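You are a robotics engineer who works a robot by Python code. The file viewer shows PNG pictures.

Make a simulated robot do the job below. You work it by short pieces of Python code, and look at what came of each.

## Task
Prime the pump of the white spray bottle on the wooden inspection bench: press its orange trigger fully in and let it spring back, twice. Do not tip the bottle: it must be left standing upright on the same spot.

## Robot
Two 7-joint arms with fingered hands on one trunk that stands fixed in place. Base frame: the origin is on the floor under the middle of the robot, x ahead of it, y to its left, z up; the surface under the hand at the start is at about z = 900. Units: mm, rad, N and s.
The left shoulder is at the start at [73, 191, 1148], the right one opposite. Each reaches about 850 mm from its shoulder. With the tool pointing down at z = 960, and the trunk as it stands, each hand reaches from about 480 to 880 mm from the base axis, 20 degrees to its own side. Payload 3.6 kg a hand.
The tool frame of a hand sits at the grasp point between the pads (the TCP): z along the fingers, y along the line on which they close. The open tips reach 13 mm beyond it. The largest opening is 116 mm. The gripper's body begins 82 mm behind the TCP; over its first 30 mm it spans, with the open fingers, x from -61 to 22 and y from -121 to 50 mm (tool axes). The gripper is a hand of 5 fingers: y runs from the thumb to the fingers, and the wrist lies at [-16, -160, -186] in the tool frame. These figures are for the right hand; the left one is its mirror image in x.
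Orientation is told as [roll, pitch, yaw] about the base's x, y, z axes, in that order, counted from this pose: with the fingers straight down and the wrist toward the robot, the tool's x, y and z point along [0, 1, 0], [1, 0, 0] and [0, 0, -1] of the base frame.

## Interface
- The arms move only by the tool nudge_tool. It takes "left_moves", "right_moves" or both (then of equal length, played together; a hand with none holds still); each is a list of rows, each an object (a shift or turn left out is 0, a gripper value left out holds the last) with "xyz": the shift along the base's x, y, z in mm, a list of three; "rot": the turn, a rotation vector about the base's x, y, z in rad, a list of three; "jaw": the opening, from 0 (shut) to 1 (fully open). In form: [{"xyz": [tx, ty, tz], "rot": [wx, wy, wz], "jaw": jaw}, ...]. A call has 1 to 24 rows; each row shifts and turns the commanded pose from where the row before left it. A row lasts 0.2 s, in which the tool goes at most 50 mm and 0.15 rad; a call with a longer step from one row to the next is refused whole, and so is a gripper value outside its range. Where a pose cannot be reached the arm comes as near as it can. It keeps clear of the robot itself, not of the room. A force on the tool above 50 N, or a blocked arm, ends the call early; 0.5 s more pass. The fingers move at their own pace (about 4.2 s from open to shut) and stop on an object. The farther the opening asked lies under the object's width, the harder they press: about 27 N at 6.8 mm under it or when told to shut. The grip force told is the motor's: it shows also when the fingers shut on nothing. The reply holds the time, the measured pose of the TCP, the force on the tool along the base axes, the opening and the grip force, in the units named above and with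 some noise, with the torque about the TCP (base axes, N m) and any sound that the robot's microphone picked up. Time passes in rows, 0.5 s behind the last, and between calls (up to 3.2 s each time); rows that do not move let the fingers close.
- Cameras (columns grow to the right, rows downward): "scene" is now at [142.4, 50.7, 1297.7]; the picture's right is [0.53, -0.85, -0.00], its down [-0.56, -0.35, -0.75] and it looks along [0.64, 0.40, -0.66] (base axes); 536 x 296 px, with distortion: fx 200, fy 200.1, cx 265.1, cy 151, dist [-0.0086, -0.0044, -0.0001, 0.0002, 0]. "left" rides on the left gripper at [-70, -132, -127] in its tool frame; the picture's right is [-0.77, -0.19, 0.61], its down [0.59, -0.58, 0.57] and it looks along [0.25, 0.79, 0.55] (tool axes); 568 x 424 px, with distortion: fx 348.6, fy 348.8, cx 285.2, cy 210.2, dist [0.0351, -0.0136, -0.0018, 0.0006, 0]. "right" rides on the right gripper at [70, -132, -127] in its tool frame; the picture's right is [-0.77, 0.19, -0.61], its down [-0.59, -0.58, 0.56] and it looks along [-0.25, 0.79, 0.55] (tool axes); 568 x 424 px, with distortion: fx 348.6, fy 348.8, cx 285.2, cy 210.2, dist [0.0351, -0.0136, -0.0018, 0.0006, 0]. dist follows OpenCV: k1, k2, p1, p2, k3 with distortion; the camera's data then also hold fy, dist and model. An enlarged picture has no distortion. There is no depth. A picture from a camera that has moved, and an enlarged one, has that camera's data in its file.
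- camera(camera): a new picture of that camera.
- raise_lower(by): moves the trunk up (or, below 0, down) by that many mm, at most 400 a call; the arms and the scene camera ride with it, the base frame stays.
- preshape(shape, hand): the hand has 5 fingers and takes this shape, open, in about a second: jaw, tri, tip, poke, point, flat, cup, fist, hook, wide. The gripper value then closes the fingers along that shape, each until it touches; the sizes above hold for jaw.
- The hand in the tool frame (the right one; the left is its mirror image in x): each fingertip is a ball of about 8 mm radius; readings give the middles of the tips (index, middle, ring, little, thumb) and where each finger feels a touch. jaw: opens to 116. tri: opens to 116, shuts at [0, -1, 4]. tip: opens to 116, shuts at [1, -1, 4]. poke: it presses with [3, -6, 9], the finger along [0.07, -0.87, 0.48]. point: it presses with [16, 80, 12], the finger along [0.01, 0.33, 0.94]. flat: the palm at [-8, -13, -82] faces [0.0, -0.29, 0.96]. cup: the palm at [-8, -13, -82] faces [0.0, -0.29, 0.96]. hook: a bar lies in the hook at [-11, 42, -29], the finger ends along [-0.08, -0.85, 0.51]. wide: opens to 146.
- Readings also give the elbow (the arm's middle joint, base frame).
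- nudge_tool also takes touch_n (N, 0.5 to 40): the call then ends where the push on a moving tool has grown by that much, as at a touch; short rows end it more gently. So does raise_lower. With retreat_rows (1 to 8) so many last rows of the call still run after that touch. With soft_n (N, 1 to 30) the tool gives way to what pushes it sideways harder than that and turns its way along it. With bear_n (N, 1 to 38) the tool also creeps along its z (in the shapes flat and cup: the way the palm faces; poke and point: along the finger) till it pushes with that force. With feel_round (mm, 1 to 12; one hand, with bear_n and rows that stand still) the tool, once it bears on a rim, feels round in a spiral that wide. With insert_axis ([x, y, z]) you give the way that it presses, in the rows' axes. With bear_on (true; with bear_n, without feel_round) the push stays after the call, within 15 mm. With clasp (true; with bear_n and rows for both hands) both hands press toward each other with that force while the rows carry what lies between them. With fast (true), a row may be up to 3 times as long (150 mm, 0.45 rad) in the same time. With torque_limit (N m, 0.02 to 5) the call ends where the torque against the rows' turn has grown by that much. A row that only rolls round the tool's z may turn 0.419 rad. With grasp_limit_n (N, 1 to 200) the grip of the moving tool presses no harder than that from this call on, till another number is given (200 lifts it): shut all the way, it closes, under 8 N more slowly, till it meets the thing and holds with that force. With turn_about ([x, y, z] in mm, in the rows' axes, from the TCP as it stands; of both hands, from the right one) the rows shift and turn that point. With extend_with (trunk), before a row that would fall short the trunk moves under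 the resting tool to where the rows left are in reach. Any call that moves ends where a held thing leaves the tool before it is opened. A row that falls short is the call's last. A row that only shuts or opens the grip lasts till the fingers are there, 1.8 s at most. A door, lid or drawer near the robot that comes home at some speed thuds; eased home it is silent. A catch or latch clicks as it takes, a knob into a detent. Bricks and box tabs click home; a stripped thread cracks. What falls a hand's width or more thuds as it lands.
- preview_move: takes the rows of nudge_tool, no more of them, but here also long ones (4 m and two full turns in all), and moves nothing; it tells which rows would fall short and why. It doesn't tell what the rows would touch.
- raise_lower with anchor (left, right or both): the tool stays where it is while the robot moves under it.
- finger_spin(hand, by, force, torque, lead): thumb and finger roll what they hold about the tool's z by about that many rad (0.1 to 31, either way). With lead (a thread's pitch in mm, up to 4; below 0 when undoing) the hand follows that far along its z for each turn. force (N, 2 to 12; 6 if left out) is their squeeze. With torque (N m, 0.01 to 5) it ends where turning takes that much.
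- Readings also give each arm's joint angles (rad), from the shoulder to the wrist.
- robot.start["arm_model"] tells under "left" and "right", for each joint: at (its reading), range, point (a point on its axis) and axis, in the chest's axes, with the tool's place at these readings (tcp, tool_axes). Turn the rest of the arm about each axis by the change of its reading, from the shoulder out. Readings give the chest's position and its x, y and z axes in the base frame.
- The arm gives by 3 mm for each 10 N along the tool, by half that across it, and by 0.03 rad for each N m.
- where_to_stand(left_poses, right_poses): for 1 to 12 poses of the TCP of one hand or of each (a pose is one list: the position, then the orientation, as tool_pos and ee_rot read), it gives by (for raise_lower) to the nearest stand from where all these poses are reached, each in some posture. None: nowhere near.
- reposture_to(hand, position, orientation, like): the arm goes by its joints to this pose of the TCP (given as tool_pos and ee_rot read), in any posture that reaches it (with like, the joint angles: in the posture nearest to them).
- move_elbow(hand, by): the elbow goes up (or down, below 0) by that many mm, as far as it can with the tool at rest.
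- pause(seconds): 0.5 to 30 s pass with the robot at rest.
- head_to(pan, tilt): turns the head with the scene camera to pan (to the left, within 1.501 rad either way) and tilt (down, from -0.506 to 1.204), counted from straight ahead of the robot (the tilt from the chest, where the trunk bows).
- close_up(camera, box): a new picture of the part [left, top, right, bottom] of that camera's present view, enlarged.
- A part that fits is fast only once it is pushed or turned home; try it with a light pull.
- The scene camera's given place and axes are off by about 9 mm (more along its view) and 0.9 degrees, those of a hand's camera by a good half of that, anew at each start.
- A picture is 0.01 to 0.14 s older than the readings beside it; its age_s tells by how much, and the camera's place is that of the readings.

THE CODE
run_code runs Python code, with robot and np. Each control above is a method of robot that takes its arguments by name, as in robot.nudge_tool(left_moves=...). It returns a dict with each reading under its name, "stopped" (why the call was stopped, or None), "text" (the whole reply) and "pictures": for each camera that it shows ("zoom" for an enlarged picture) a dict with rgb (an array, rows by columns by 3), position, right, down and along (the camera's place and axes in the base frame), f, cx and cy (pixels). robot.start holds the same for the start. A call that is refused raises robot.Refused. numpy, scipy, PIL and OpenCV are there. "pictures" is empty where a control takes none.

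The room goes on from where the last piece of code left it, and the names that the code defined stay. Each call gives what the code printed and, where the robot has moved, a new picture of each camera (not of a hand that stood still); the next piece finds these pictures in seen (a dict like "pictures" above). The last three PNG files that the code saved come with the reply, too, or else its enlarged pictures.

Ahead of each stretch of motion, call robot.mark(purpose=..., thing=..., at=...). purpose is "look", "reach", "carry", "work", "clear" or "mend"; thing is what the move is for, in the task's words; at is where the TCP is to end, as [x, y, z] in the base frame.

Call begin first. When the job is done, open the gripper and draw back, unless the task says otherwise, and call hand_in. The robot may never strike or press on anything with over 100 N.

Request:
begin()

```text
The code runs in /workdir/runs/start0.
t: 0.0
left_tool_pos: [514.3, 306.2, 1137.1]
left_ee_rot: [0.0, -0.001, 0.0]
left_wrist_force: [-0.1, 0.0, 0.1]
left_ft_torque: [-0.01, 0.01, -0.02]
left_grip_width: 116.2
left_grip_force: 0.1
left_shape: jaw
left_fingertips: [[-8.6, 65.8, 4.9], [10.1, 66.3, 4.8], [28.4, 65.9, 0.2], [44.5, 66.1, -20.2], [-0.8, -67.3, 4.9]]
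left_joint angles: [0.829, 1.251, 0.143, 2.073, 1.166, -1.758, 0.618]
left_elbow: [221.9, 463.0, 1111.2]
right_tool_pos: [541.8, -190.6, 1082.3]
right_ee_rot: [-0.001, 0.001, 0.001]
right_wrist_force: [0.9, 0.7, 0.4]
right_ft_torque: [0.02, 0.04, -0.01]
right_grip_width: 116.0
right_grip_force: 0.1
right_shape: jaw
right_fingertips: [[9.1, 66.6, 5.2], [-10.5, 66.1, 5.4], [-28.0, 65.7, -0.7], [-44.0, 65.2, -20.3], [0.1, -66.9, 3.4]]
right_joint angles: [1.056, 1.114, -0.319, 2.185, 0.963, -1.731, 0.942]
right_elbow: [276.7, -425.5, 1110.6]
trunk travel left (down, up): [-338.0, 424.0]
chest position: [37.3, 0.0, 1145.7]
chest axes: [[0.9921, 0.0004, -0.1254], [-0.0004, 1.0, -0.0001], [0.1254, 0.0001, 0.9921]]
head pan, tilt: [0.555, 0.723]
at 0 s; pictures: scene, right, left
```

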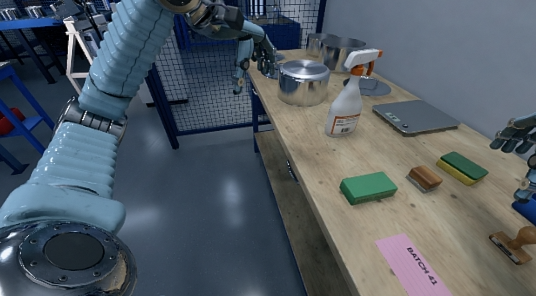

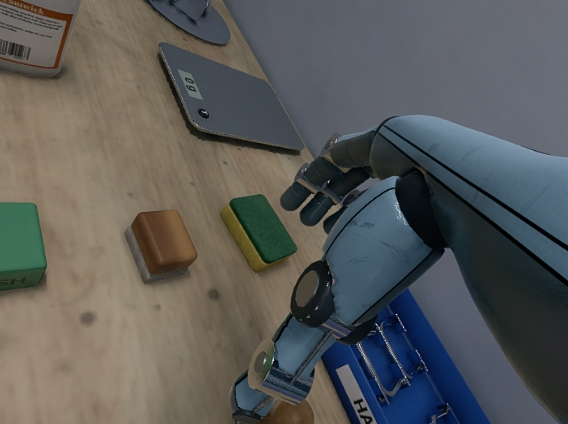

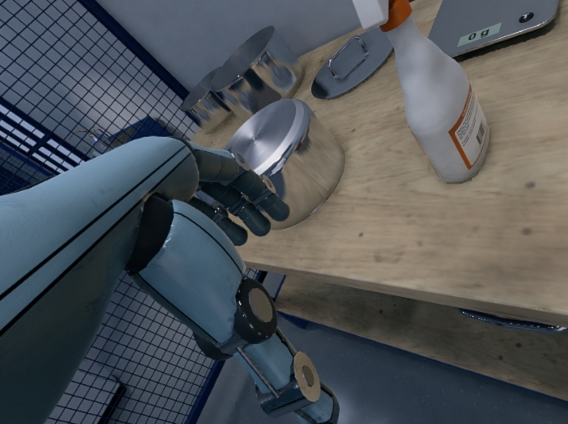

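```python
import json
from PIL import Image
print(robot.start.keys())
for k,p in robot.start['pictures'].items():
    print(k,{a:(b if a!='rgb' else b.shape) for a,b in p.items()})
print(json.dumps(robot.start['arm_model'],default=lambda x:np.array(x).tolist()))
r=robot.close_up(camera='scene',box=[305,35,415,145])
print(r['text'])
Z0=r['pictures']['zoom']
print({a:(b if a!='rgb' else b.shape) for a,b in Z0.items()})
r=robot.close_up(camera='scene',box=[335,40,390,95])
Z1=r['pictures']['zoom']
r=robot.close_up(camera='left',box=[320,0,520,200])
Z2=r['pictures']['zoom']
```

```text
dict_keys(['stopped', 'text', 't', 'left_tool_pos', 'left_ee_rot', 'left_wrist_force', 'left_ft_torque', 'left_grip_width', 'left_grip_force', 'left_shape', 'left_fingertips', 'left_joint angles', 'left_elbow', 'right_tool_pos', 'right_ee_rot', 'right_wrist_force', 'right_ft_torque', 'right_grip_width', 'right_grip_force', 'right_shape', 'right_fingertips', 'right_joint angles', 'right_elbow', 'trunk travel left (down, up)', 'chest position', 'chest axes', 'head pan, tilt', 'pictures', 'arm_model'])
scene {'position': array([ 142.4,   50.7, 1297.7]), 'right': array([ 5.274e-01, -8.496e-01, -1.000e-04]), 'down': array([-0.5618, -0.3487, -0.7502]), 'along': array([ 0.6373,  0.3957, -0.6612]), 'f': 200.0, 'cx': 265.1, 'cy': 151.0, 'fy': 200.1, 'dist': array([-0.0086, -0.0044, -0.0001,  0.0002,  0.    ]), 'model': 'radial', 'age_s': 0.024, 'rgb': (296, 536, 3)}
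right {'position': array([ 410.9, -121.4, 1209.9]), 'right': array([ 0.1879, -0.7686,  0.6115]), 'down': array([-0.5774, -0.5901, -0.5643]), 'along': array([ 0.7946, -0.247 , -0.5547]), 'f': 348.6, 'cx': 285.2, 'cy': 210.2, 'fy': 348.8, 'dist': array([ 0.0351, -0.0136, -0.0018,  0.0006,  0.    ]), 'model': 'radial', 'age_s': 0.042, 'rgb': (424, 568, 3)}
left {'position': array([ 384.4,  237. , 1263.3]), 'right': array([-0.1859, -0.7689, -0.6118]), 'down': array([-0.5774,  0.5893, -0.5653]), 'along': array([ 0.795 ,  0.2481, -0.5534]), 'f': 348.6, 'cx': 285.2, 'cy': 210.2, 'fy': 348.8, 'dist': array([ 0.0351, -0.0136, -0.0018,  0.0006,  0.    ]), 'model': 'radial', 'age_s': 0.049, 'rgb': (424, 568, 3)}
{"left": {"at": [0.82833, 1.25123, 0.14382, 2.07293, 1.16623, -1.7572, 0.61872], "range": [[-1.15192, 2.96706], [-0.40143, 2.56563], [-2.56563, 2.56563], [0.03491, 2.51327], [-2.86234, 2.86234], [-2.00713, 2.00713], [-3.00197, 3.00197]], "point": [[19.6, 124.5, 0.1], [34.4, 190.6, 6.3], [74.5, 274.3, -6.2], [184.9, 464.8, -12.3], [232.1, 432.9, 65.8], [291.8, 321.3, 215.2], [337.0, 321.3, 183.8]], "axis": [[0.0001, -0.9553, -0.2956], [0.6758, -0.2178, 0.7042], [-0.428, -0.8938, 0.1343], [0.6908, -0.4193, -0.589], [-0.3048, 0.5698, -0.7631], [-0.3307, -0.8147, -0.4763], [-0.8212, -0.0003, 0.5707]], "slides": [false, false, false, false, false, false, false], "tcp": [474.0, 305.2, 50.4], "tool_axes": [[-0.0003, 1.0, 0.0], [0.9921, 0.0003, 0.1254], [0.1254, 0.0001, -0.9921]]}, "right": {"at": [1.05558, 1.11387, -0.3187, 2.1855, 0.96412, -1.73206, 0.94213], "range": [[-1.15192, 2.96706], [-0.40143, 2.56563], [-2.56563, 2.56563], [0.03491, 2.51327], [-2.86234, 2.86234], [-2.00713, 2.00713], [-3.00197, 3.00197]], "point": [[19.6, -124.7, 0.1], [37.1, -189.7, 9.8], [93.0, -264.0,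 -0.3], [243.0, -425.4, -5.9], [286.8, -363.7, 54.3], [325.8, -207.4, 165.5], [371.0, -207.3, 134.1]], "axis": [[-0.0001, -0.9554, 0.2954], [-0.4924, -0.2571, -0.8315], [0.5976, -0.7944, -0.1083], [-0.4466, -0.442, 0.7779], [0.1993, 0.7985, 0.5681], [0.462, -0.5878, 0.6641], [0.821, 0.0001, -0.571]], "slides": [false, false, false, false, false, false, false], "tcp": [507.9, -191.1, 0.7], "tool_axes": [[-0.0003, 1.0, -0.0002], [0.9922, 0.0004, 0.125], [0.125, -0.0002, -0.9922]]}}
2.64 times; it has an f, cx and cy of its own
{'position': array([ 142.4,   50.7, 1297.7]), 'right': array([ 5.274e-01, -8.496e-01, -1.000e-04]), 'down': array([-0.5618, -0.3487, -0.7502]), 'along': array([ 0.6373,  0.3957, -0.6612]), 'f': 527.9, 'cx': 15.2, 'cy': 309.3, 'age_s': 0.024, 'rgb': (294, 536, 3)}
at 0 s; pictures: 002_zoom.png, 003_zoom.png, 004_zoom.png
```

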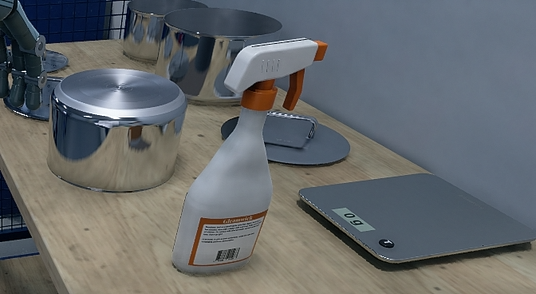

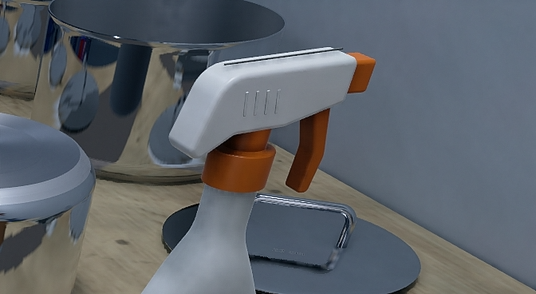

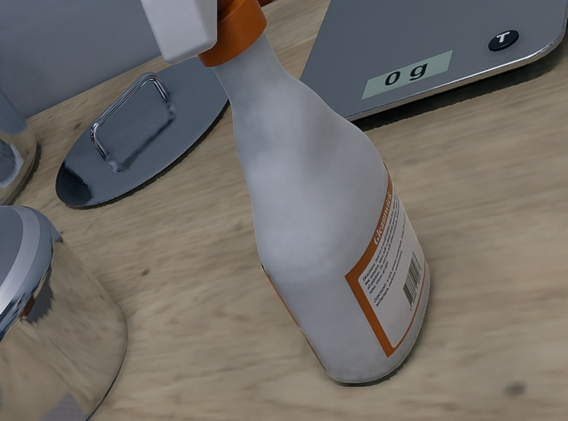

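```python
import cv2
def ray(p,u,v):
    if 'dist' in p:
        K=np.array([[p['f'],0,p['cx']],[0,p.get('fy',p['f']),p['cy']],[0,0,1]])
        x,y=cv2.undistortPoints(np.array([[[u,v]]],float),K,np.array(p['dist']))[0,0]
    else:
        x=(u-p['cx'])/p['f'];y=(v-p['cy'])/p['f']
    d=p['along']+x*p['right']+y*p['down']
    return np.array(p['position'],float),d/np.linalg.norm(d)
def proj(p,X):
    X=np.atleast_2d(np.array(X,float))-p['position']
    c=np.stack([X@p['right'],X@p['down'],X@p['along']],1)
    if 'dist' in p:
        K=np.array([[p['f'],0,p['cx']],[0,p.get('fy',p['f']),p['cy']],[0,0,1]])
        return cv2.projectPoints(c,np.zeros(3),np.zeros(3),K,np.array(p['dist']))[0][:,0]
    return np.stack([p['f']*c[:,0]/c[:,2]+p['cx'],p['f']*c[:,1]/c[:,2]+p['cy']],1)
def onz(p,u,v,z):
    o,d=ray(p,u,v);return o+d*(z-o[2])/d[2]
def tri(*obs):
    A=np.zeros((3,3));b=np.zeros(3);rs=[]
    for p,u,v in obs:
        o,d=ray(p,u,v);M=np.eye(3)-np.outer(d,d);A+=M;b+=M@o;rs.append((o,M))
    X=np.linalg.solve(A,b)
    return X.round(1),[round(float(np.linalg.norm(M@(X-o))),1) for o,M in rs]
def show(p,name,s=2,grid=50,pts=None):
    im=cv2.resize(np.ascontiguousarray(p['rgb']),None,fx=s,fy=s,interpolation=cv2.INTER_CUBIC)
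    h,w=p['rgb'].shape[:2]
    if grid:
        ov=im.copy()
        for x in range(0,w,grid):
            cv2.line(ov,(int((x+.5)*s),0),(int((x+.5)*s),h*s),(255,255,0),1)
        for y in range(0,h,grid):
            cv2.line(ov,(0,int((y+.5)*s)),(w*s,int((y+.5)*s)),(255,255,0),1)
        im=cv2.addWeighted(ov,.25,im,.75,0)
        for x in range(0,w,grid): cv2.putText(im,str(x),(x*s+2,12),0,.4,(255,255,0),1)
        for y in range(0,h,grid): cv2.putText(im,str(y),(2,y*s-2),0,.4,(255,255,0),1)
    if pts is not None:
        for u,v in proj(p,pts):
            if abs(u)<5000 and abs(v)<5000: cv2.circle(im,(int((u+.5)*s),int((v+.5)*s)),2,(0,255,0),-1)
    Image.fromarray(im).save(name)
S0=robot.start['pictures']
Z3=robot.close_up(camera='right',box=[0,0,240,180])['pictures']['zoom']
show(Z0,'a.png');show(Z2,'b.png');show(Z3,'c.png')
```

```text
at 0 s; pictures: a.png, b.png, c.png
```

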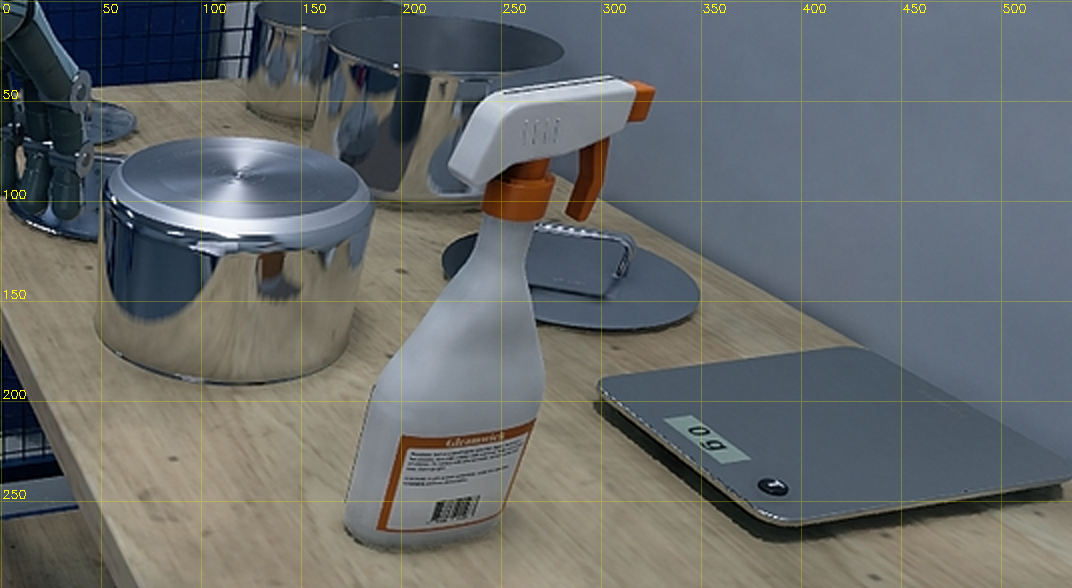

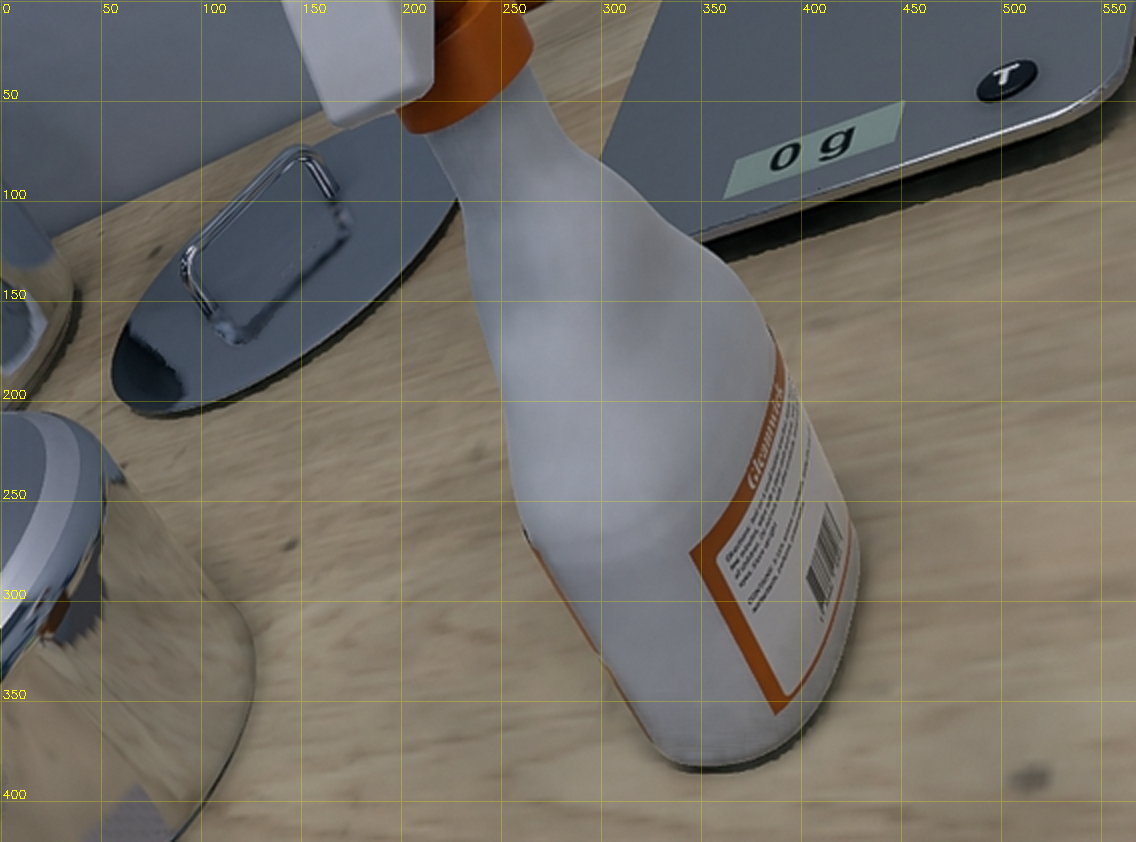

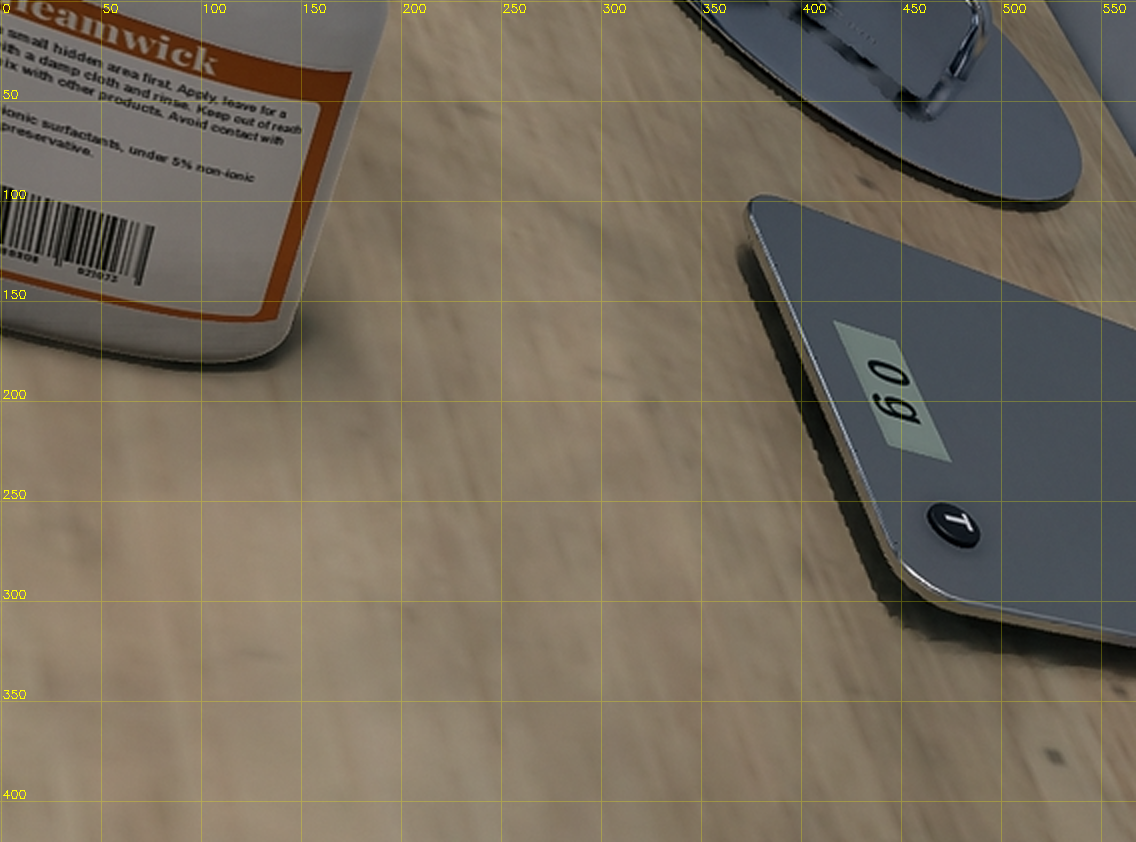

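```python
print('T',tri((Z0,386,243),(Z2,503,39),(Z3,476.5,261.5)), tri((Z2,503,39),(Z3,476.5,261.5)))
print('disp',tri((Z0,331,208),(Z2,361,99),(Z3,416,160)),tri((Z2,361,99),(Z3,416,160)))
print('lab TL',tri((Z0,200,217.5),(Z2,344,276)))
print('lab BL',tri((Z0,188,264),(Z2,387,357)))
print('lab TR',tri((Z0,267,210),(Z3,175.5,35.5)))
print('lab BR',tri((Z0,251,252),(Z3,138,158.5)))
print('barcode TR',tri((Z0,239,248),(Z2,413,251),(Z3,77,112)),tri((Z2,413,251),(Z3,77,112)))
print('collar bottom centre',tri((Z0,256.5,104),(Z2,234,40)))
print('tail right bottom',tri((Z0,234,93),(Z2,214,43)))
print('tail left bottom',tri((Z0,224,84),(Z2,167,62)))
Z4=robot.close_up(camera='left',box=[350,0,440,68])['pictures']['zoom']
Z5=robot.close_up(camera='scene',box=[340,43,388,83])['pictures']['zoom']
show(Z4,'a.png');show(Z5,'b.png')
```

```text
T (array([895.4, -66.3, 914.3]), [13.7, 6.5, 7.6]) (array([895.5, -70.1, 920.8]), [1.1, 1.1])
disp (array([953.8,   8.6, 913.2]), [12.5, 5.9, 7.0]) (array([953.4,   4.9, 919.2]), [1.1, 1.1])
lab TL (array([713.5, 145.5, 975.7]), [7.4, 7.4])
lab BL (array([714.3, 145. , 906.8]), [6.6, 6.6])
lab TR (array([800.8,  88.9, 962.7]), [8.4, 8.4])
lab BR (array([806.7,  90.3, 889.9]), [4.1, 4.1])
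barcode TR (array([754.7,  95.5, 929.1]), [10.6, 5.6, 5.9]) (array([753.7,  92.3, 936.1]), [1.1, 1.1])
collar bottom centre (array([ 751.9,  128.4, 1100.6]), [7.9, 7.9])
tail right bottom (array([ 714.5,  147. , 1120.3]), [8.7, 8.7])
tail left bottom (array([ 734.5,  162.6, 1120.3]), [8.3, 8.3])
at 0 s; pictures: a.png, b.png
```

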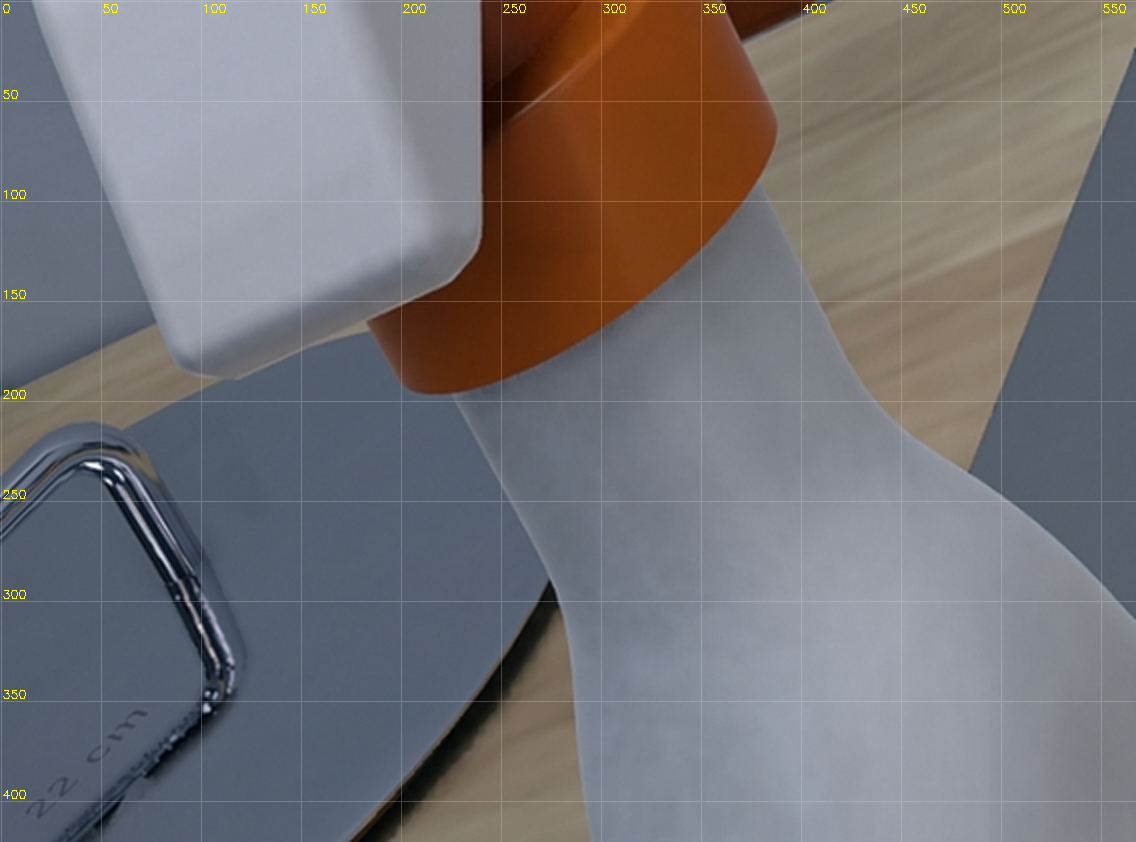

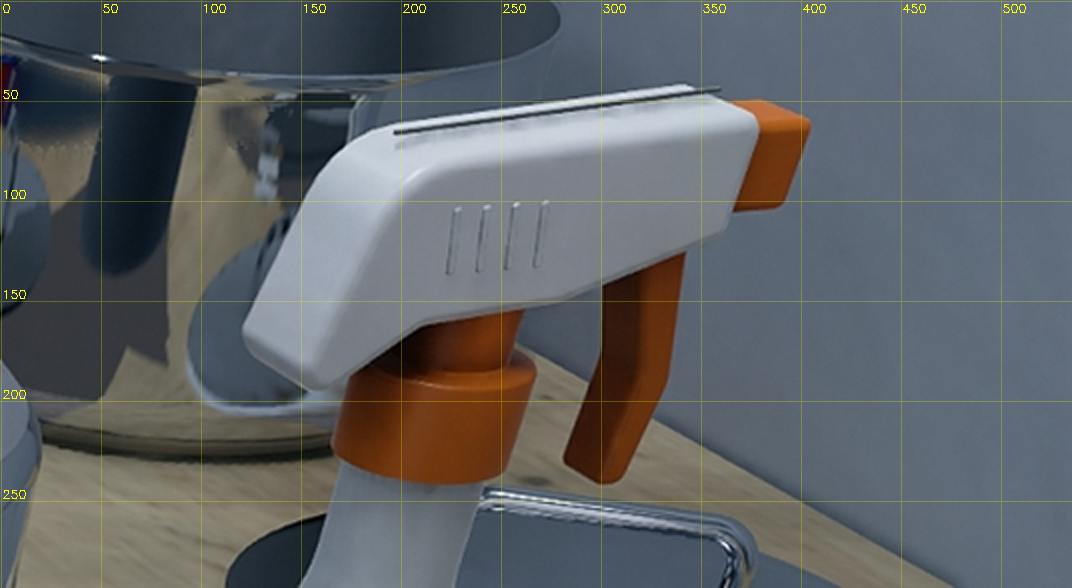

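```python
def tiles(cam,boxes):
    return [robot.close_up(camera=cam,box=list(map(int,b)))['pictures']['zoom'] for b in boxes]
TS=tiles('scene',[[x,y,x+134,y+74] for x in (260,330,402) for y in (60,115,170,222)])
TL=tiles('left',[[x,y,x+200,y+150] for x in (230,368) for y in (0,100,200)])
TR=tiles('right',[[x,y,x+200,y+150] for x in (0,150) for y in (0,137,274)])
X0,X1,Y0,Y1=520,1150,-350,420
def ortho(ts,z=900,res=1.0):
    xs=np.arange(X1,X0,-res);ys=np.arange(Y1,Y0,-res)
    G=np.stack(np.meshgrid(xs,ys,indexing='ij'),-1);P=np.concatenate([G,np.full(G.shape[:2]+(1,),z)],-1).reshape(-1,3)
    acc=np.zeros(G.shape[:2]+(3,));w=np.zeros(G.shape[:2])
    for p in ts:
        uv=proj(p,P).reshape(G.shape).astype(np.float32)
        h,wd=p['rgb'].shape[:2]
        m=(uv[...,0]>1)&(uv[...,0]<wd-2)&(uv[...,1]>1)&(uv[...,1]<h-2)&(((P-p['position'])@p['along']).reshape(G.shape[:2])>0)
        acc+=cv2.remap(np.ascontiguousarray(p['rgb']),uv[...,0],uv[...,1],cv2.INTER_LINEAR)*m[...,None];w+=m
    return (acc/np.maximum(w,1)[...,None]).astype(np.uint8)
OS,OL,OR=ortho(TS),ortho(TL),ortho(TR)
Image.fromarray(OS).save('a.png');Image.fromarray(OL).save('b.png');Image.fromarray(OR).save('c.png')
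```

```text
at 0 s; pictures: a.png, b.png, c.png
```

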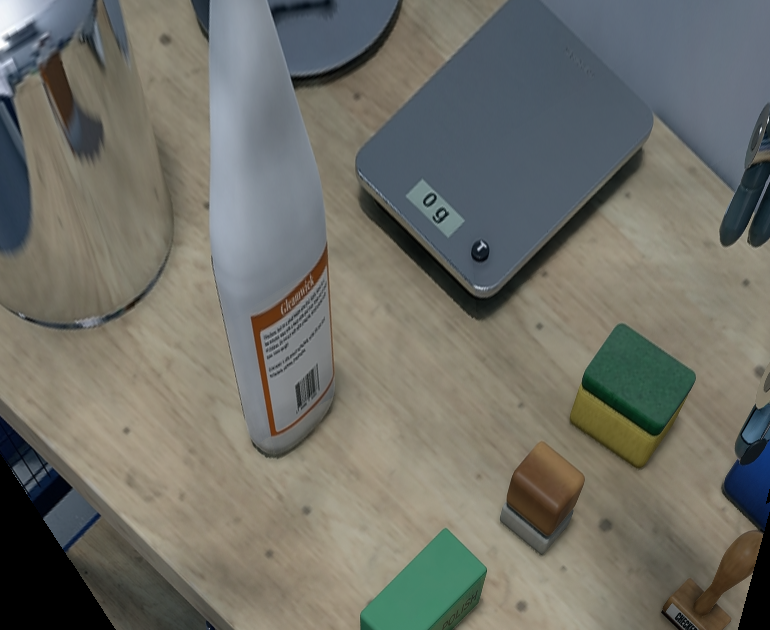

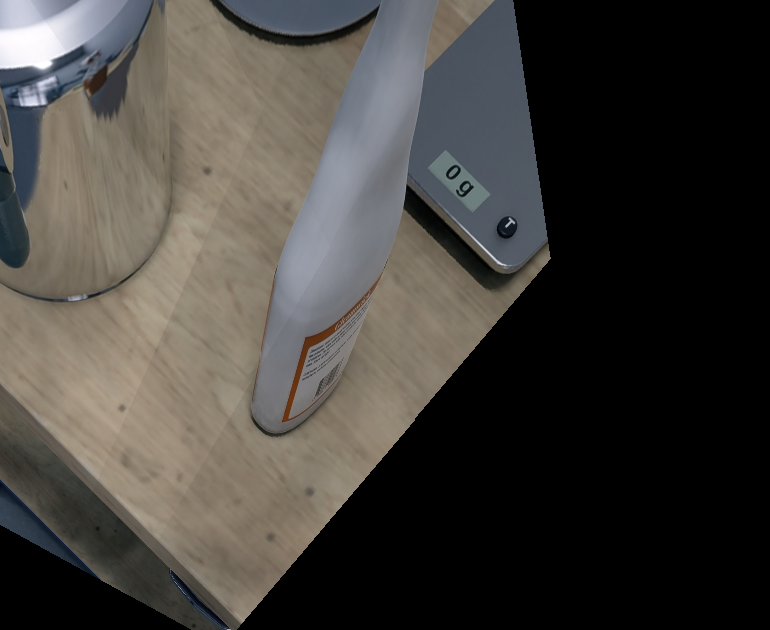

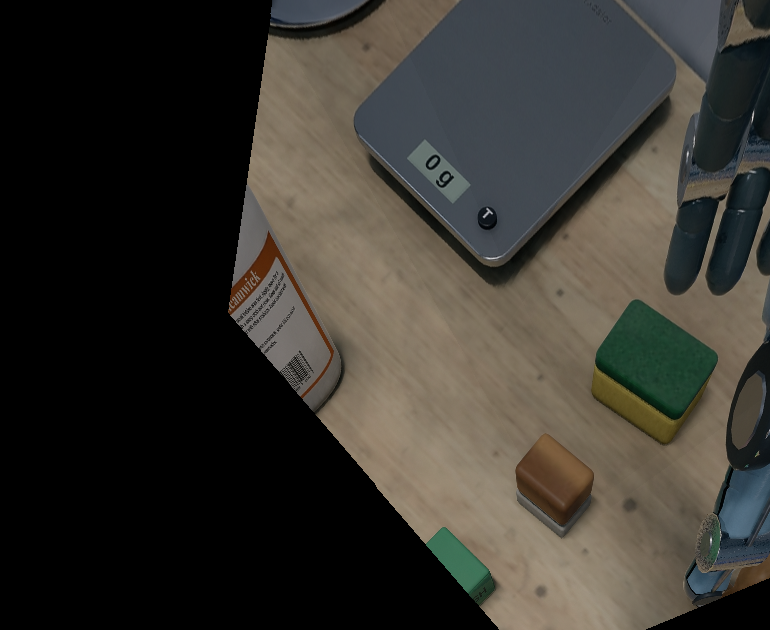

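```python
from scipy.optimize import least_squares
from scipy.spatial.transform import Rotation as Rot
def camR(p): return np.stack([p['right'],p['down'],p['along']],1)
def ob(cam,p,u,v):
    o,d=ray(p,u,v);return (cam,o,camR(p),camR(p).T@d)
def oo(cam,u,v):
    p=S0[cam];X=np.array([X1-v,Y1-u,900.]);d=X-p['position'];d/=np.linalg.norm(d)
    return (cam,np.array(p['position']),camR(p),camR(p).T@d)
s,l,r_='scene','left','right'
PTS=[]
for a,b in [((126,430),(122,408)),((306,510),(309,491)),((269,553),(270,537))]:
    PTS.append((True,[oo(s,*a),oo(l,*b)]))
for a,b in [((605,524),(629,504)),((521,605),(541,591)),((539,326),(559,292)),((522,406),(541,378)),((355,96),(366,46)),((587,506),(610,485))]:
    PTS.append((True,[oo(s,*a),oo(r_,*b)]))
for a,b,c in [((480,250),(507,227),(487,217)),((420,179),(445,150),(424,140)),((406,197),(428,169),(407,159)),((450,237),(473,212),(453,203)),((465,220),(490,193),(470,184))]:
    PTS.append((False,[oo(s,*a),oo(l,*b),oo(r_,*c)]))
PTS+= [(False,[ob(s,Z0,200,217.5),ob(l,Z2,344,276)]),(False,[ob(s,Z0,188,264),ob(l,Z2,387,357)]),
       (False,[ob(s,Z0,239,248),ob(l,Z2,413,251),ob(r_,Z3,77,112)]),
       (False,[ob(s,Z5,209.5,221),ob(l,Z4,294,125)])]
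CI={'scene':0,'left':1,'right':2}
SIG={'scene':(6,.01),'left':(3.2,.0055),'right':(3.2,.0055)}
def corr(o,c):
    cam,pos,R,d=o;e=c[CI[cam]*6:CI[cam]*6+6]
    return pos+R@e[:3],R@Rot.from_rotvec(e[3:]).apply(d)
def tri2(obs,c):
    A=np.zeros((3,3));b=np.zeros(3)
    for o in obs:
        p,d=corr(o,c);d=d/np.linalg.norm(d);M=np.eye(3)-np.outer(d,d);A+=M;b+=M@p
    return np.linalg.solve(A,b)
def BA(PTS,zsig=5):
    def res(x):
        c=x[:18];zt=x[18];P=x[19:].reshape(-1,3);out=[[(zt-900)/zsig]]
        for k,i in CI.items(): out+= [c[i*6:i*6+3]/SIG[k][0],c[i*6+3:i*6+6]/SIG[k][1]]
        for (pl,obs),X in zip(PTS,P):
            if pl: out.append([(X[2]-zt)/.2])
            for o in obs:
                p,d=corr(o,c);v=X-p;out.append(np.cross(v/np.linalg.norm(v),d)/.0015)
        return np.concatenate(out)
    x0=np.concatenate([np.zeros(18),[900]]+[tri2(o,np.zeros(18)) for _,o in PTS])
    R=least_squares(res,x0,x_scale='jac')
    cov=np.linalg.inv(R.jac.T@R.jac)
    return R.x,np.sqrt(np.diag(cov)),R.cost
np.set_printoptions(precision=3,suppress=True,linewidth=150)
x,sd,cost=BA(PTS);CAL=x[:18]
print(cost,CAL.reshape(3,6),x[18],sd[:19]);print(x[19:].reshape(-1,3)[-4:],sd[-3:])
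def fix(p,cam,c=None):
    c=CAL if c is None else c
    e=c[CI[cam]*6:CI[cam]*6+6];R=camR(p);q=dict(p);q['position']=p['position']+R@e[:3]
    R2=R@Rot.from_rotvec(e[3:]).as_matrix();q['right'],q['down'],q['along']=R2.T
    return q
F5=fix(Z5,s)
for z in (1145,1150,1155,1160):
    a=onz(F5,196,66,z);b=onz(F5,360,44.5,z);print(z,a,b,np.degrees(np.arctan2(*(b-a)[1::-1])))
```

```text
10.287076852791635 [[  2.197  -2.685 -13.35    0.006   0.007  -0.005]
 [  1.056  -1.745  -0.681  -0.001   0.001  -0.   ]
 [ -4.59   -1.233   1.942  -0.001   0.      0.001]] 898.5031882583361 [3.272 3.265 3.35  0.004 0.004 0.004 2.834 2.415 2.422 0.004 0.005 0.004 2.709 2.494 2.488 0.004 0.005 0.004 3.649]
[[ 714.517  140.832  983.145]
 [ 713.891  140.288  915.211]
 [ 749.21    91.562  938.319]
 [ 758.012  123.864 1105.774]] [5.858 2.811 2.788]
1145 [ 819.376  154.215 1145.   ] [ 892.614  102.829 1145.   ] -35.054902614047656
1150 [ 798.5   150.86 1150.  ] [ 869.499  101.045 1150.   ] -35.05490261404771
1155 [ 777.624  147.506 1155.   ] [ 846.384   99.261 1155.   ] -35.054902614047684
1160 [ 756.748  144.151 1160.   ] [ 823.269   97.478 1160.   ] -35.05490261404766
at 0 s; pictures: none, as the robot has not moved
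```

```python
C=np.array([758.,124.,0]);yaw=np.radians(-35)
n=np.array([np.cos(yaw),np.sin(yaw),0]);wv=np.array([-n[1],n[0],0]);up=np.array([0,0,1.])
def onw(p,u,v,w):
    o,d=ray(p,u,v);t=(w-(o-C)@wv)/(d@wv);X=o+t*d-C
    return np.array([X@n,X@wv,X[2]]).round(1)
for nm,u,v,w in [('ridge back',196,66,0),('ridge front',360,44.5,0),('tail R',160,192,-13),('tail L',121,169,13),('topback R',205,87,-13),('topback L',173,70,13),
  ('front top R',377,58,-13),('front bot R',361,116,-13),('under1',280,149,-13),('under2',212,162,-13),('noz TR',404,60,-8),('noz TL',382,49,8),('noz BR',390,103,-8),
  ('trig top front',341,126,-7),('trig knee front',333,190,-7),('trig bot front',311,239,-7),('trig bot back R',298,241,-7),('trig bot back L',281,230,7),('trig knee back L',300,178,7),('trig knee back R',318,188,-7),('trig top back R',320,137,-7),
  ('collar top c',221,181,0),('collar bot c',209.5,221,0)]:
    print(nm,onw(F5,u,v,w))
o,d1=ray(F5,165,220);o,d2=ray(F5,254,224);print('collar dia',np.linalg.norm(d1-d2)*np.linalg.norm(np.array([758,124,1106])-o))
F0=fix(Z0,s)
for u,v in [(241,110),(236,130),(220,150),(200,175),(187,195),(173,260),(266,112),(263,130),(268,160),(272,190),(266,210),(251,258)]: print(onw(F0,u,v,0))
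F4=fix(Z4,l)
print(tri((F5,160,193),(F4,228,135)),tri((F5,122,170),(F4,92,184)))
```

```text
ridge back [ -28.9   -0.  1165.4]
ridge front [  49.6   -0.  1165.3]
tail R [ -42.7  -13.  1127.2]
tail L [ -38.7   13.  1127. ]
topback R [ -35.3  -13.  1162.3]
topback L [ -26.1   13.  1160.6]
front top R [  44.9  -13.  1164.2]
front bot R [  47.3  -13.  1143.8]
under1 [  10.8  -13.  1136.1]
under2 [ -21.4  -13.  1135.2]
noz TR [  65.8   -8.  1160.4]
noz TL [  72.     8.  1159.9]
noz BR [  66.7   -8.  1145.1]
trig top front [  45.9   -7.  1138.7]
trig knee front [  53.9   -7.  1113.9]
trig bot front [  51.2   -7.  1094.9]
trig bot back R [  44.3   -7.  1095.1]
trig bot back L [  49.4    7.  1094. ]
trig knee back L [  50.2    7.  1114.6]
trig knee back R [  45.1   -7.  1115.7]
trig top back R [  36.7   -7.  1135.8]
collar top c [   0.2   -0.  1121.8]
collar bot c [   0.5    0.  1106.6]
collar dia 32.23980584270211
[ -18.4   -0.  1101.7]
[ -17.3   -0.  1079.7]
[ -32.4   -0.  1059.4]
[ -52.    0. 1033.]
[ -63.8    0.  1010.3]
[-60.4  -0.  917.5]
[  19.    -0.  1094.3]
[  23.3   -0.  1073.5]
[  47.3    0.  1033.3]
[ 72.4  -0.  988.7]
[ 74.7  -0.  959.5]
[ 79.6  -0.  882.2]
(array([ 732.5,  140.4, 1121.7]), [0.2, 0.2]) (array([ 744.1,  158.1, 1124.6]), [1.0, 1.0])
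at 0 s; pictures: none, as the robot has not moved
```

```python
RD=np.array([[0,1,0],[1,0,0],[0,0,-1.]]).T
def Rtool(rpy): return Rot.from_euler('xyz',rpy).as_matrix()@RD
def rpy(R): return Rot.from_matrix(R@RD.T).as_euler('xyz')
def graspR(yaw,tilt):
    n=np.array([np.cos(yaw),np.sin(yaw),0]);w=np.array([-n[1],n[0],0])
    y=n*np.cos(tilt)-up*np.sin(tilt);return np.stack([np.cross(y,w),y,w],1)
def rows_to(p0,R0,p1,R1,N,jaw=None,ease=True):
    rv=Rot.from_matrix(R1@R0.T).as_rotvec();t=np.linspace(0,1,N+1)
    if ease:
        v=np.minimum(1,np.minimum(np.arange(1,N+1),np.arange(N,0,-1))/4.);sv=v/v.sum()
    else: sv=np.ones(N)/N
    out=[]
    for k in sv:
        d={'xyz':((np.array(p1)-p0)*k).tolist(),'rot':(rv*k).tolist()}
        if jaw is not None:d['jaw']=jaw
        out.append(d)
    return out
Rg=graspR(yaw,np.radians(17))
Pg=C+8*n+up*1124-4.5*wv
Ppre=Pg-55*wv
print(Pg,Ppre,rpy(Rg))
p0=np.array(robot.start['right_tool_pos']);R0=Rtool(robot.start['right_ee_rot'])
rows=rows_to(p0,R0,Ppre,Rg,18)
print(max(np.linalg.norm(q['rot']) for q in rows))
pv=robot.preview_move(right_moves=rows+[{'xyz':(55*wv).tolist()}]);print(pv['text'])
print(robot.where_to_stand(right_poses=[list(Ppre)+list(rpy(Rg)),list(Pg)+list(rpy(Rg))])['text'])
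```

```text
[ 761.972  115.725 1124.   ] [ 730.425   70.672 1124.   ] [ 1.571  0.297 -0.611]
0.11770790491028844
every row is in reach
right fingertips at the last pose, as now bent (base frame): [[819.0, 82.0, 1114.0], [814.0, 85.0, 1096.0], [807.0, 84.0, 1079.0], [792.0, 70.0, 1063.0], [712.0, 155.0, 1144.0]]
by: -100.0
at 0 s; pictures: scene
```

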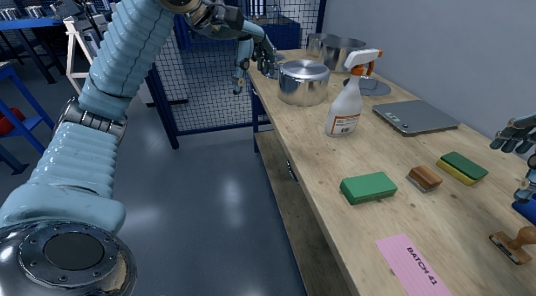

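```python
AM=robot.start['arm_model']['right'];CP=np.array(robot.start['chest position']);CA=np.array(robot.start['chest axes']).T
def fk(q):
    R=np.eye(3);t=np.zeros(3);pts=[]
    for a,p,dq in zip(AM['axis'],AM['point'],np.array(q)-AM['at']):
        p=np.array(p);pts.append(CP+CA@(R@p+t));Ri=Rot.from_rotvec(np.array(a)*dq).as_matrix()
        t=t+R@(p-Ri@p);R=R@Ri
    return CP+CA@(R@np.array(AM['tcp'])+t),CA@R@np.array(AM['tool_axes']).T,pts
q=np.array(AM['at']);P=p0.copy();R=R0.copy()
for row in rows+[{'xyz':55*wv,'rot':[0,0,0]}]:
    P=P+row['xyz'];R=Rot.from_rotvec(row['rot']).as_matrix()@R;q0=q.copy()
    def f(q):
        a,b,_=fk(q);return np.concatenate([(a-P),300*Rot.from_matrix(b@R.T).as_rotvec(),2*(q-q0)])
    q=least_squares(f,q).x;print(q,fk(q)[2][3].round())
print(np.array(AM['range']).T)
```

```text
[ 1.058  1.099 -0.321  2.177  0.954 -1.728  0.963] [ 281. -422. 1107.]
[ 1.06   1.073 -0.32   2.164  0.936 -1.719  1.007] [ 285. -417. 1103.]
[ 1.062  1.032 -0.319  2.145  0.906 -1.704  1.072] [ 292. -409. 1095.]
[ 1.063  0.978 -0.318  2.121  0.861 -1.682  1.16 ] [ 300. -398. 1086.]
[ 1.061  0.922 -0.319  2.099  0.809 -1.658  1.249] [ 308. -386. 1075.]
[ 1.059  0.864 -0.321  2.077  0.751 -1.632  1.337] [ 314. -373. 1065.]
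[ 1.055  0.804 -0.324  2.055  0.687 -1.604  1.426] [ 320. -359. 1054.]
[ 1.051  0.742 -0.329  2.031  0.617 -1.573  1.516] [ 326. -344. 1043.]
[ 1.047  0.677 -0.336  2.004  0.54  -1.54   1.606] [ 331. -327. 1032.]
[ 1.043  0.61  -0.344  1.974  0.459 -1.504  1.696] [ 334. -309. 1021.]
[ 1.04   0.54  -0.352  1.938  0.373 -1.464  1.788] [ 337. -290. 1011.]
[ 1.039  0.467 -0.36   1.895  0.282 -1.421  1.881] [ 339. -269. 1001.]
[ 1.04   0.393 -0.367  1.844  0.188 -1.374  1.978] [ 340. -247.  993.]
[ 1.044  0.316 -0.372  1.784  0.091 -1.322  2.079] [ 340. -224.  987.]
[ 1.052  0.239 -0.374  1.714 -0.009 -1.266  2.187] [ 340. -200.  983.]
[ 1.061  0.18  -0.372  1.653 -0.086 -1.222  2.273] [ 339. -181.  981.]
[ 1.07   0.14  -0.369  1.608 -0.139 -1.191  2.335] [ 338. -169.  981.]
[ 1.075  0.121 -0.367  1.584 -0.166 -1.175  2.366] [ 338. -162.  982.]
[ 1.202  0.039 -0.38   1.318 -0.224 -1.065  2.44 ] [ 350. -126. 1012.]
[[-1.152 -0.401 -2.566  0.035 -2.862 -2.007 -3.002]
 [ 2.967  2.566  2.566  2.513  2.862  2.007  3.002]]
at 0 s; pictures: none, as the robot has not moved
```

```python
robot.mark(purpose='reach',thing='orange trigger of the white spray bottle',at=Ppre.tolist())
r=robot.nudge_tool(right_moves=rows)
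print(r['text']);RA=r
```

```text
t: 4.2
left_tool_pos: [514.4, 306.1, 1137.3]
left_ee_rot: [0.0, -0.001, 0.0]
left_wrist_force: [-0.8, 0.0, -0.6]
left_ft_torque: [-0.03, -0.03, 0.01]
left_grip_width: 116.2
left_grip_force: 0.1
left_shape: jaw
left_fingertips: [[-8.6, 65.8, 4.9], [10.1, 66.3, 4.8], [28.4, 65.9, 0.2], [44.5, 66.1, -20.2], [-0.8, -67.3, 4.9]]
left_joint angles: [0.829, 1.251, 0.143, 2.073, 1.166, -1.758, 0.62]
left_elbow: [220.1, 464.0, 1113.5]
right_tool_pos: [731.3, 71.5, 1124.0]
right_ee_rot: [1.571, 0.293, -0.609]
right_wrist_force: [-0.4, 0.0, 0.0]
right_ft_torque: [0.03, -0.02, 0.03]
right_grip_width: 116.0
right_grip_force: 0.1
right_shape: jaw
right_fingertips: [[9.1, 66.6, 5.2], [-10.5, 66.1, 5.4], [-28.0, 65.7, -0.7], [-44.0, 65.2, -20.3], [0.1, -66.9, 3.4]]
right_joint angles: [1.105, 0.192, -0.449, 1.585, -0.126, -1.183, 2.456]
right_elbow: [345.5, -177.9, 993.6]
right joints allow a turn about the tool's z of: [1.571, -0.873]
trunk travel left (down, up): [-338.0, 424.0]
chest position: [37.2, 0.2, 1146.1]
chest axes: [[0.9921, -0.0001, -0.1251], [0.0, 1.0, -0.0002], [0.1251, 0.0002, 0.9921]]
head pan, tilt: [0.555, 0.723]
at 4 s; pictures: scene, right
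```

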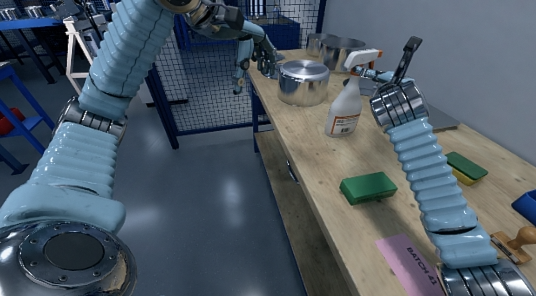

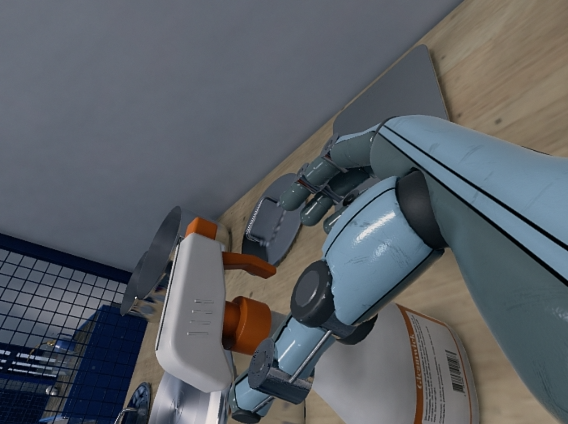

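```python
SA=dict(seen)
A1=robot.close_up(camera='right',box=[110,200,380,402])['pictures']['zoom']
A2=robot.close_up(camera='right',box=[340,280,532,424])['pictures']['zoom']
A3=robot.close_up(camera='right',box=[170,160,350,294])['pictures']['zoom']
def tips(r):
    return np.array(r['right_tool_pos'])+np.array(r['right_fingertips'])@Rtool(r['right_ee_rot']).T
def B(u,w,z): return C+u*n+w*wv+z*up
mp=[B(-28.9,0,1165.4),B(49.6,0,1165.3),B(-42.7,-13,1127.2),B(65.8,-8,1160.4),B(53.9,-7,1113.9),B(51.2,-7,1094.9),B(44.3,-7,1095.1)]+list(tips(RA))
show(fix(A1,r_),'a.png',pts=mp);show(A2,'b.png');show(fix(A3,r_),'c.png',pts=mp)
```

```text
at 4 s; pictures: a.png, b.png, c.png
```

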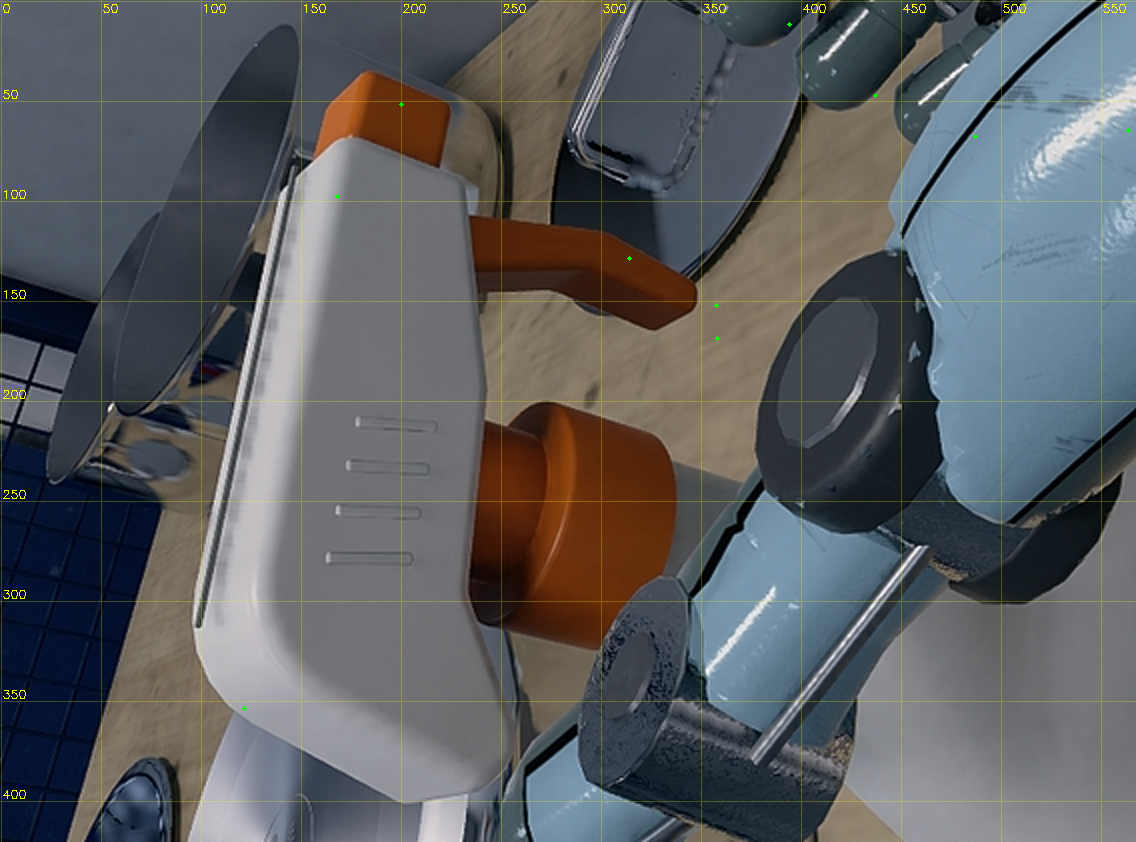

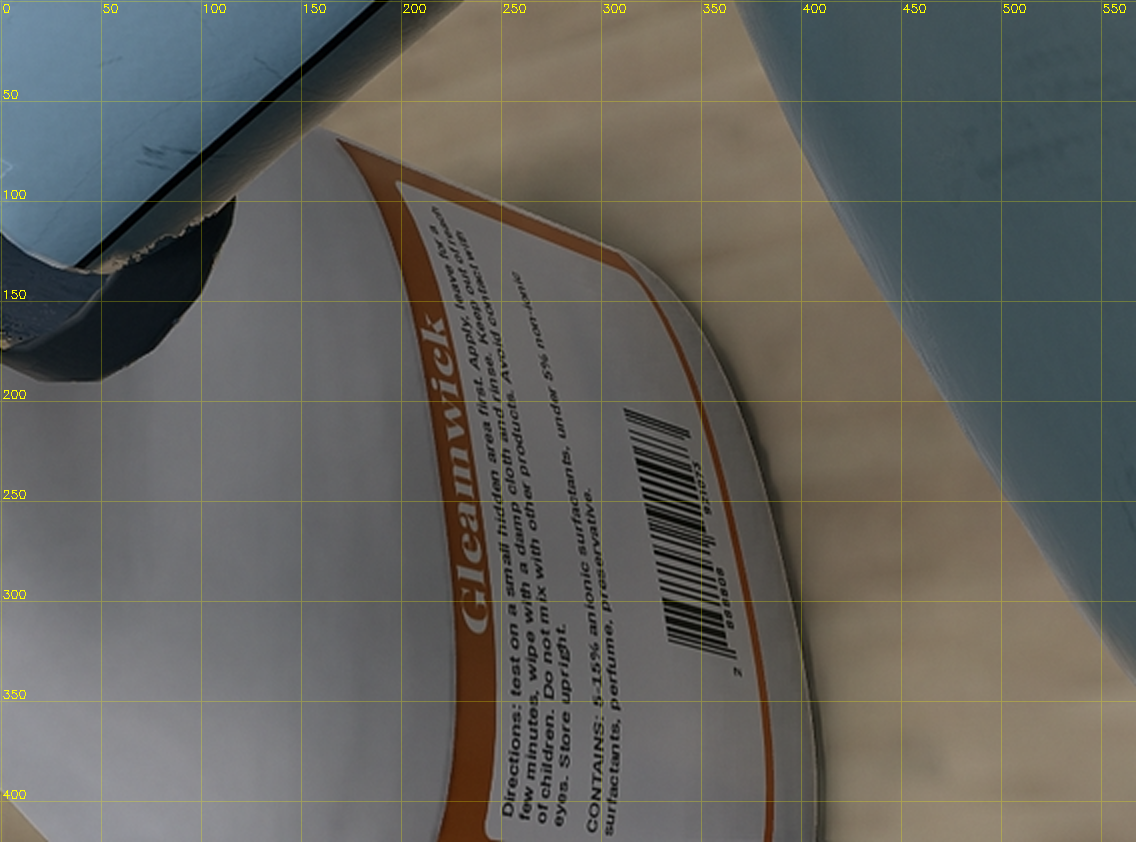

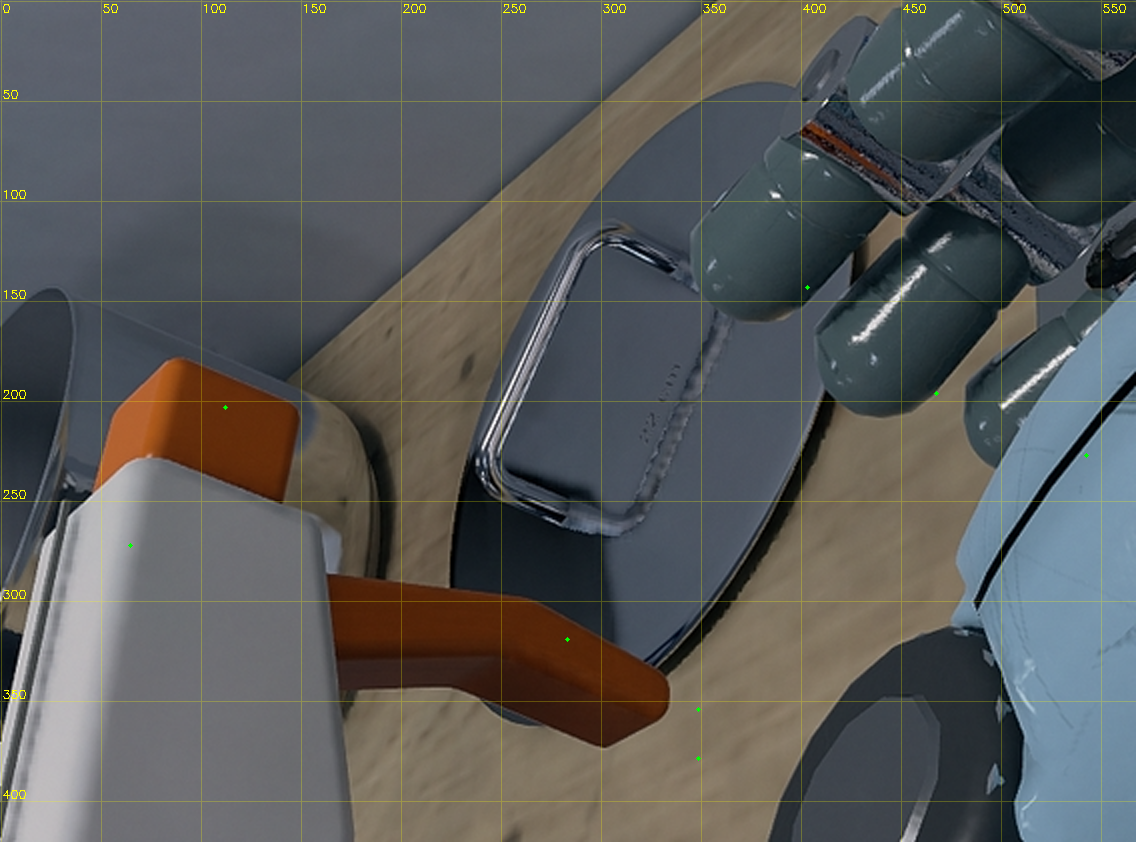

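```python
T=tips(RA);print(T)
print(proj(fix(SA['scene'],s),T),proj(fix(S0['left'],l),T),proj(SA['right'],T))
A4=robot.close_up(camera='right',box=[190,334,310,424])['pictures']['zoom']
A5=robot.close_up(camera='scene',box=[338,43,390,88])['pictures']['zoom']
A6=robot.close_up(camera='left',box=[345,0,485,104])['pictures']['zoom']
show(A4,'a.png',pts=T);show(fix(A5,s),'b.png',pts=T);show(fix(A6,l),'c.png',pts=T)
```

```text
[[ 788.728   37.785 1113.477]
 [ 783.809   41.465 1094.857]
 [ 775.861   39.575 1078.217]
 [ 760.467   26.419 1063.04 ]
 [ 680.735  110.911 1143.419]]
[[391.355  73.609]
 [386.964  80.554]
 [384.963  87.407]
 [387.149  95.618]
 [358.698  68.618]] [[453.869 -55.854]
 [459.544 -34.903]
 [471.062 -20.594]
 [497.061 -15.731]
 [434.28  -20.989]] [[291.464 204.439]
 [311.965 221.135]
 [335.614 230.936]
 [371.758 229.615]
 [254.539 401.409]]
at 4 s; pictures: a.png, b.png, c.png
```

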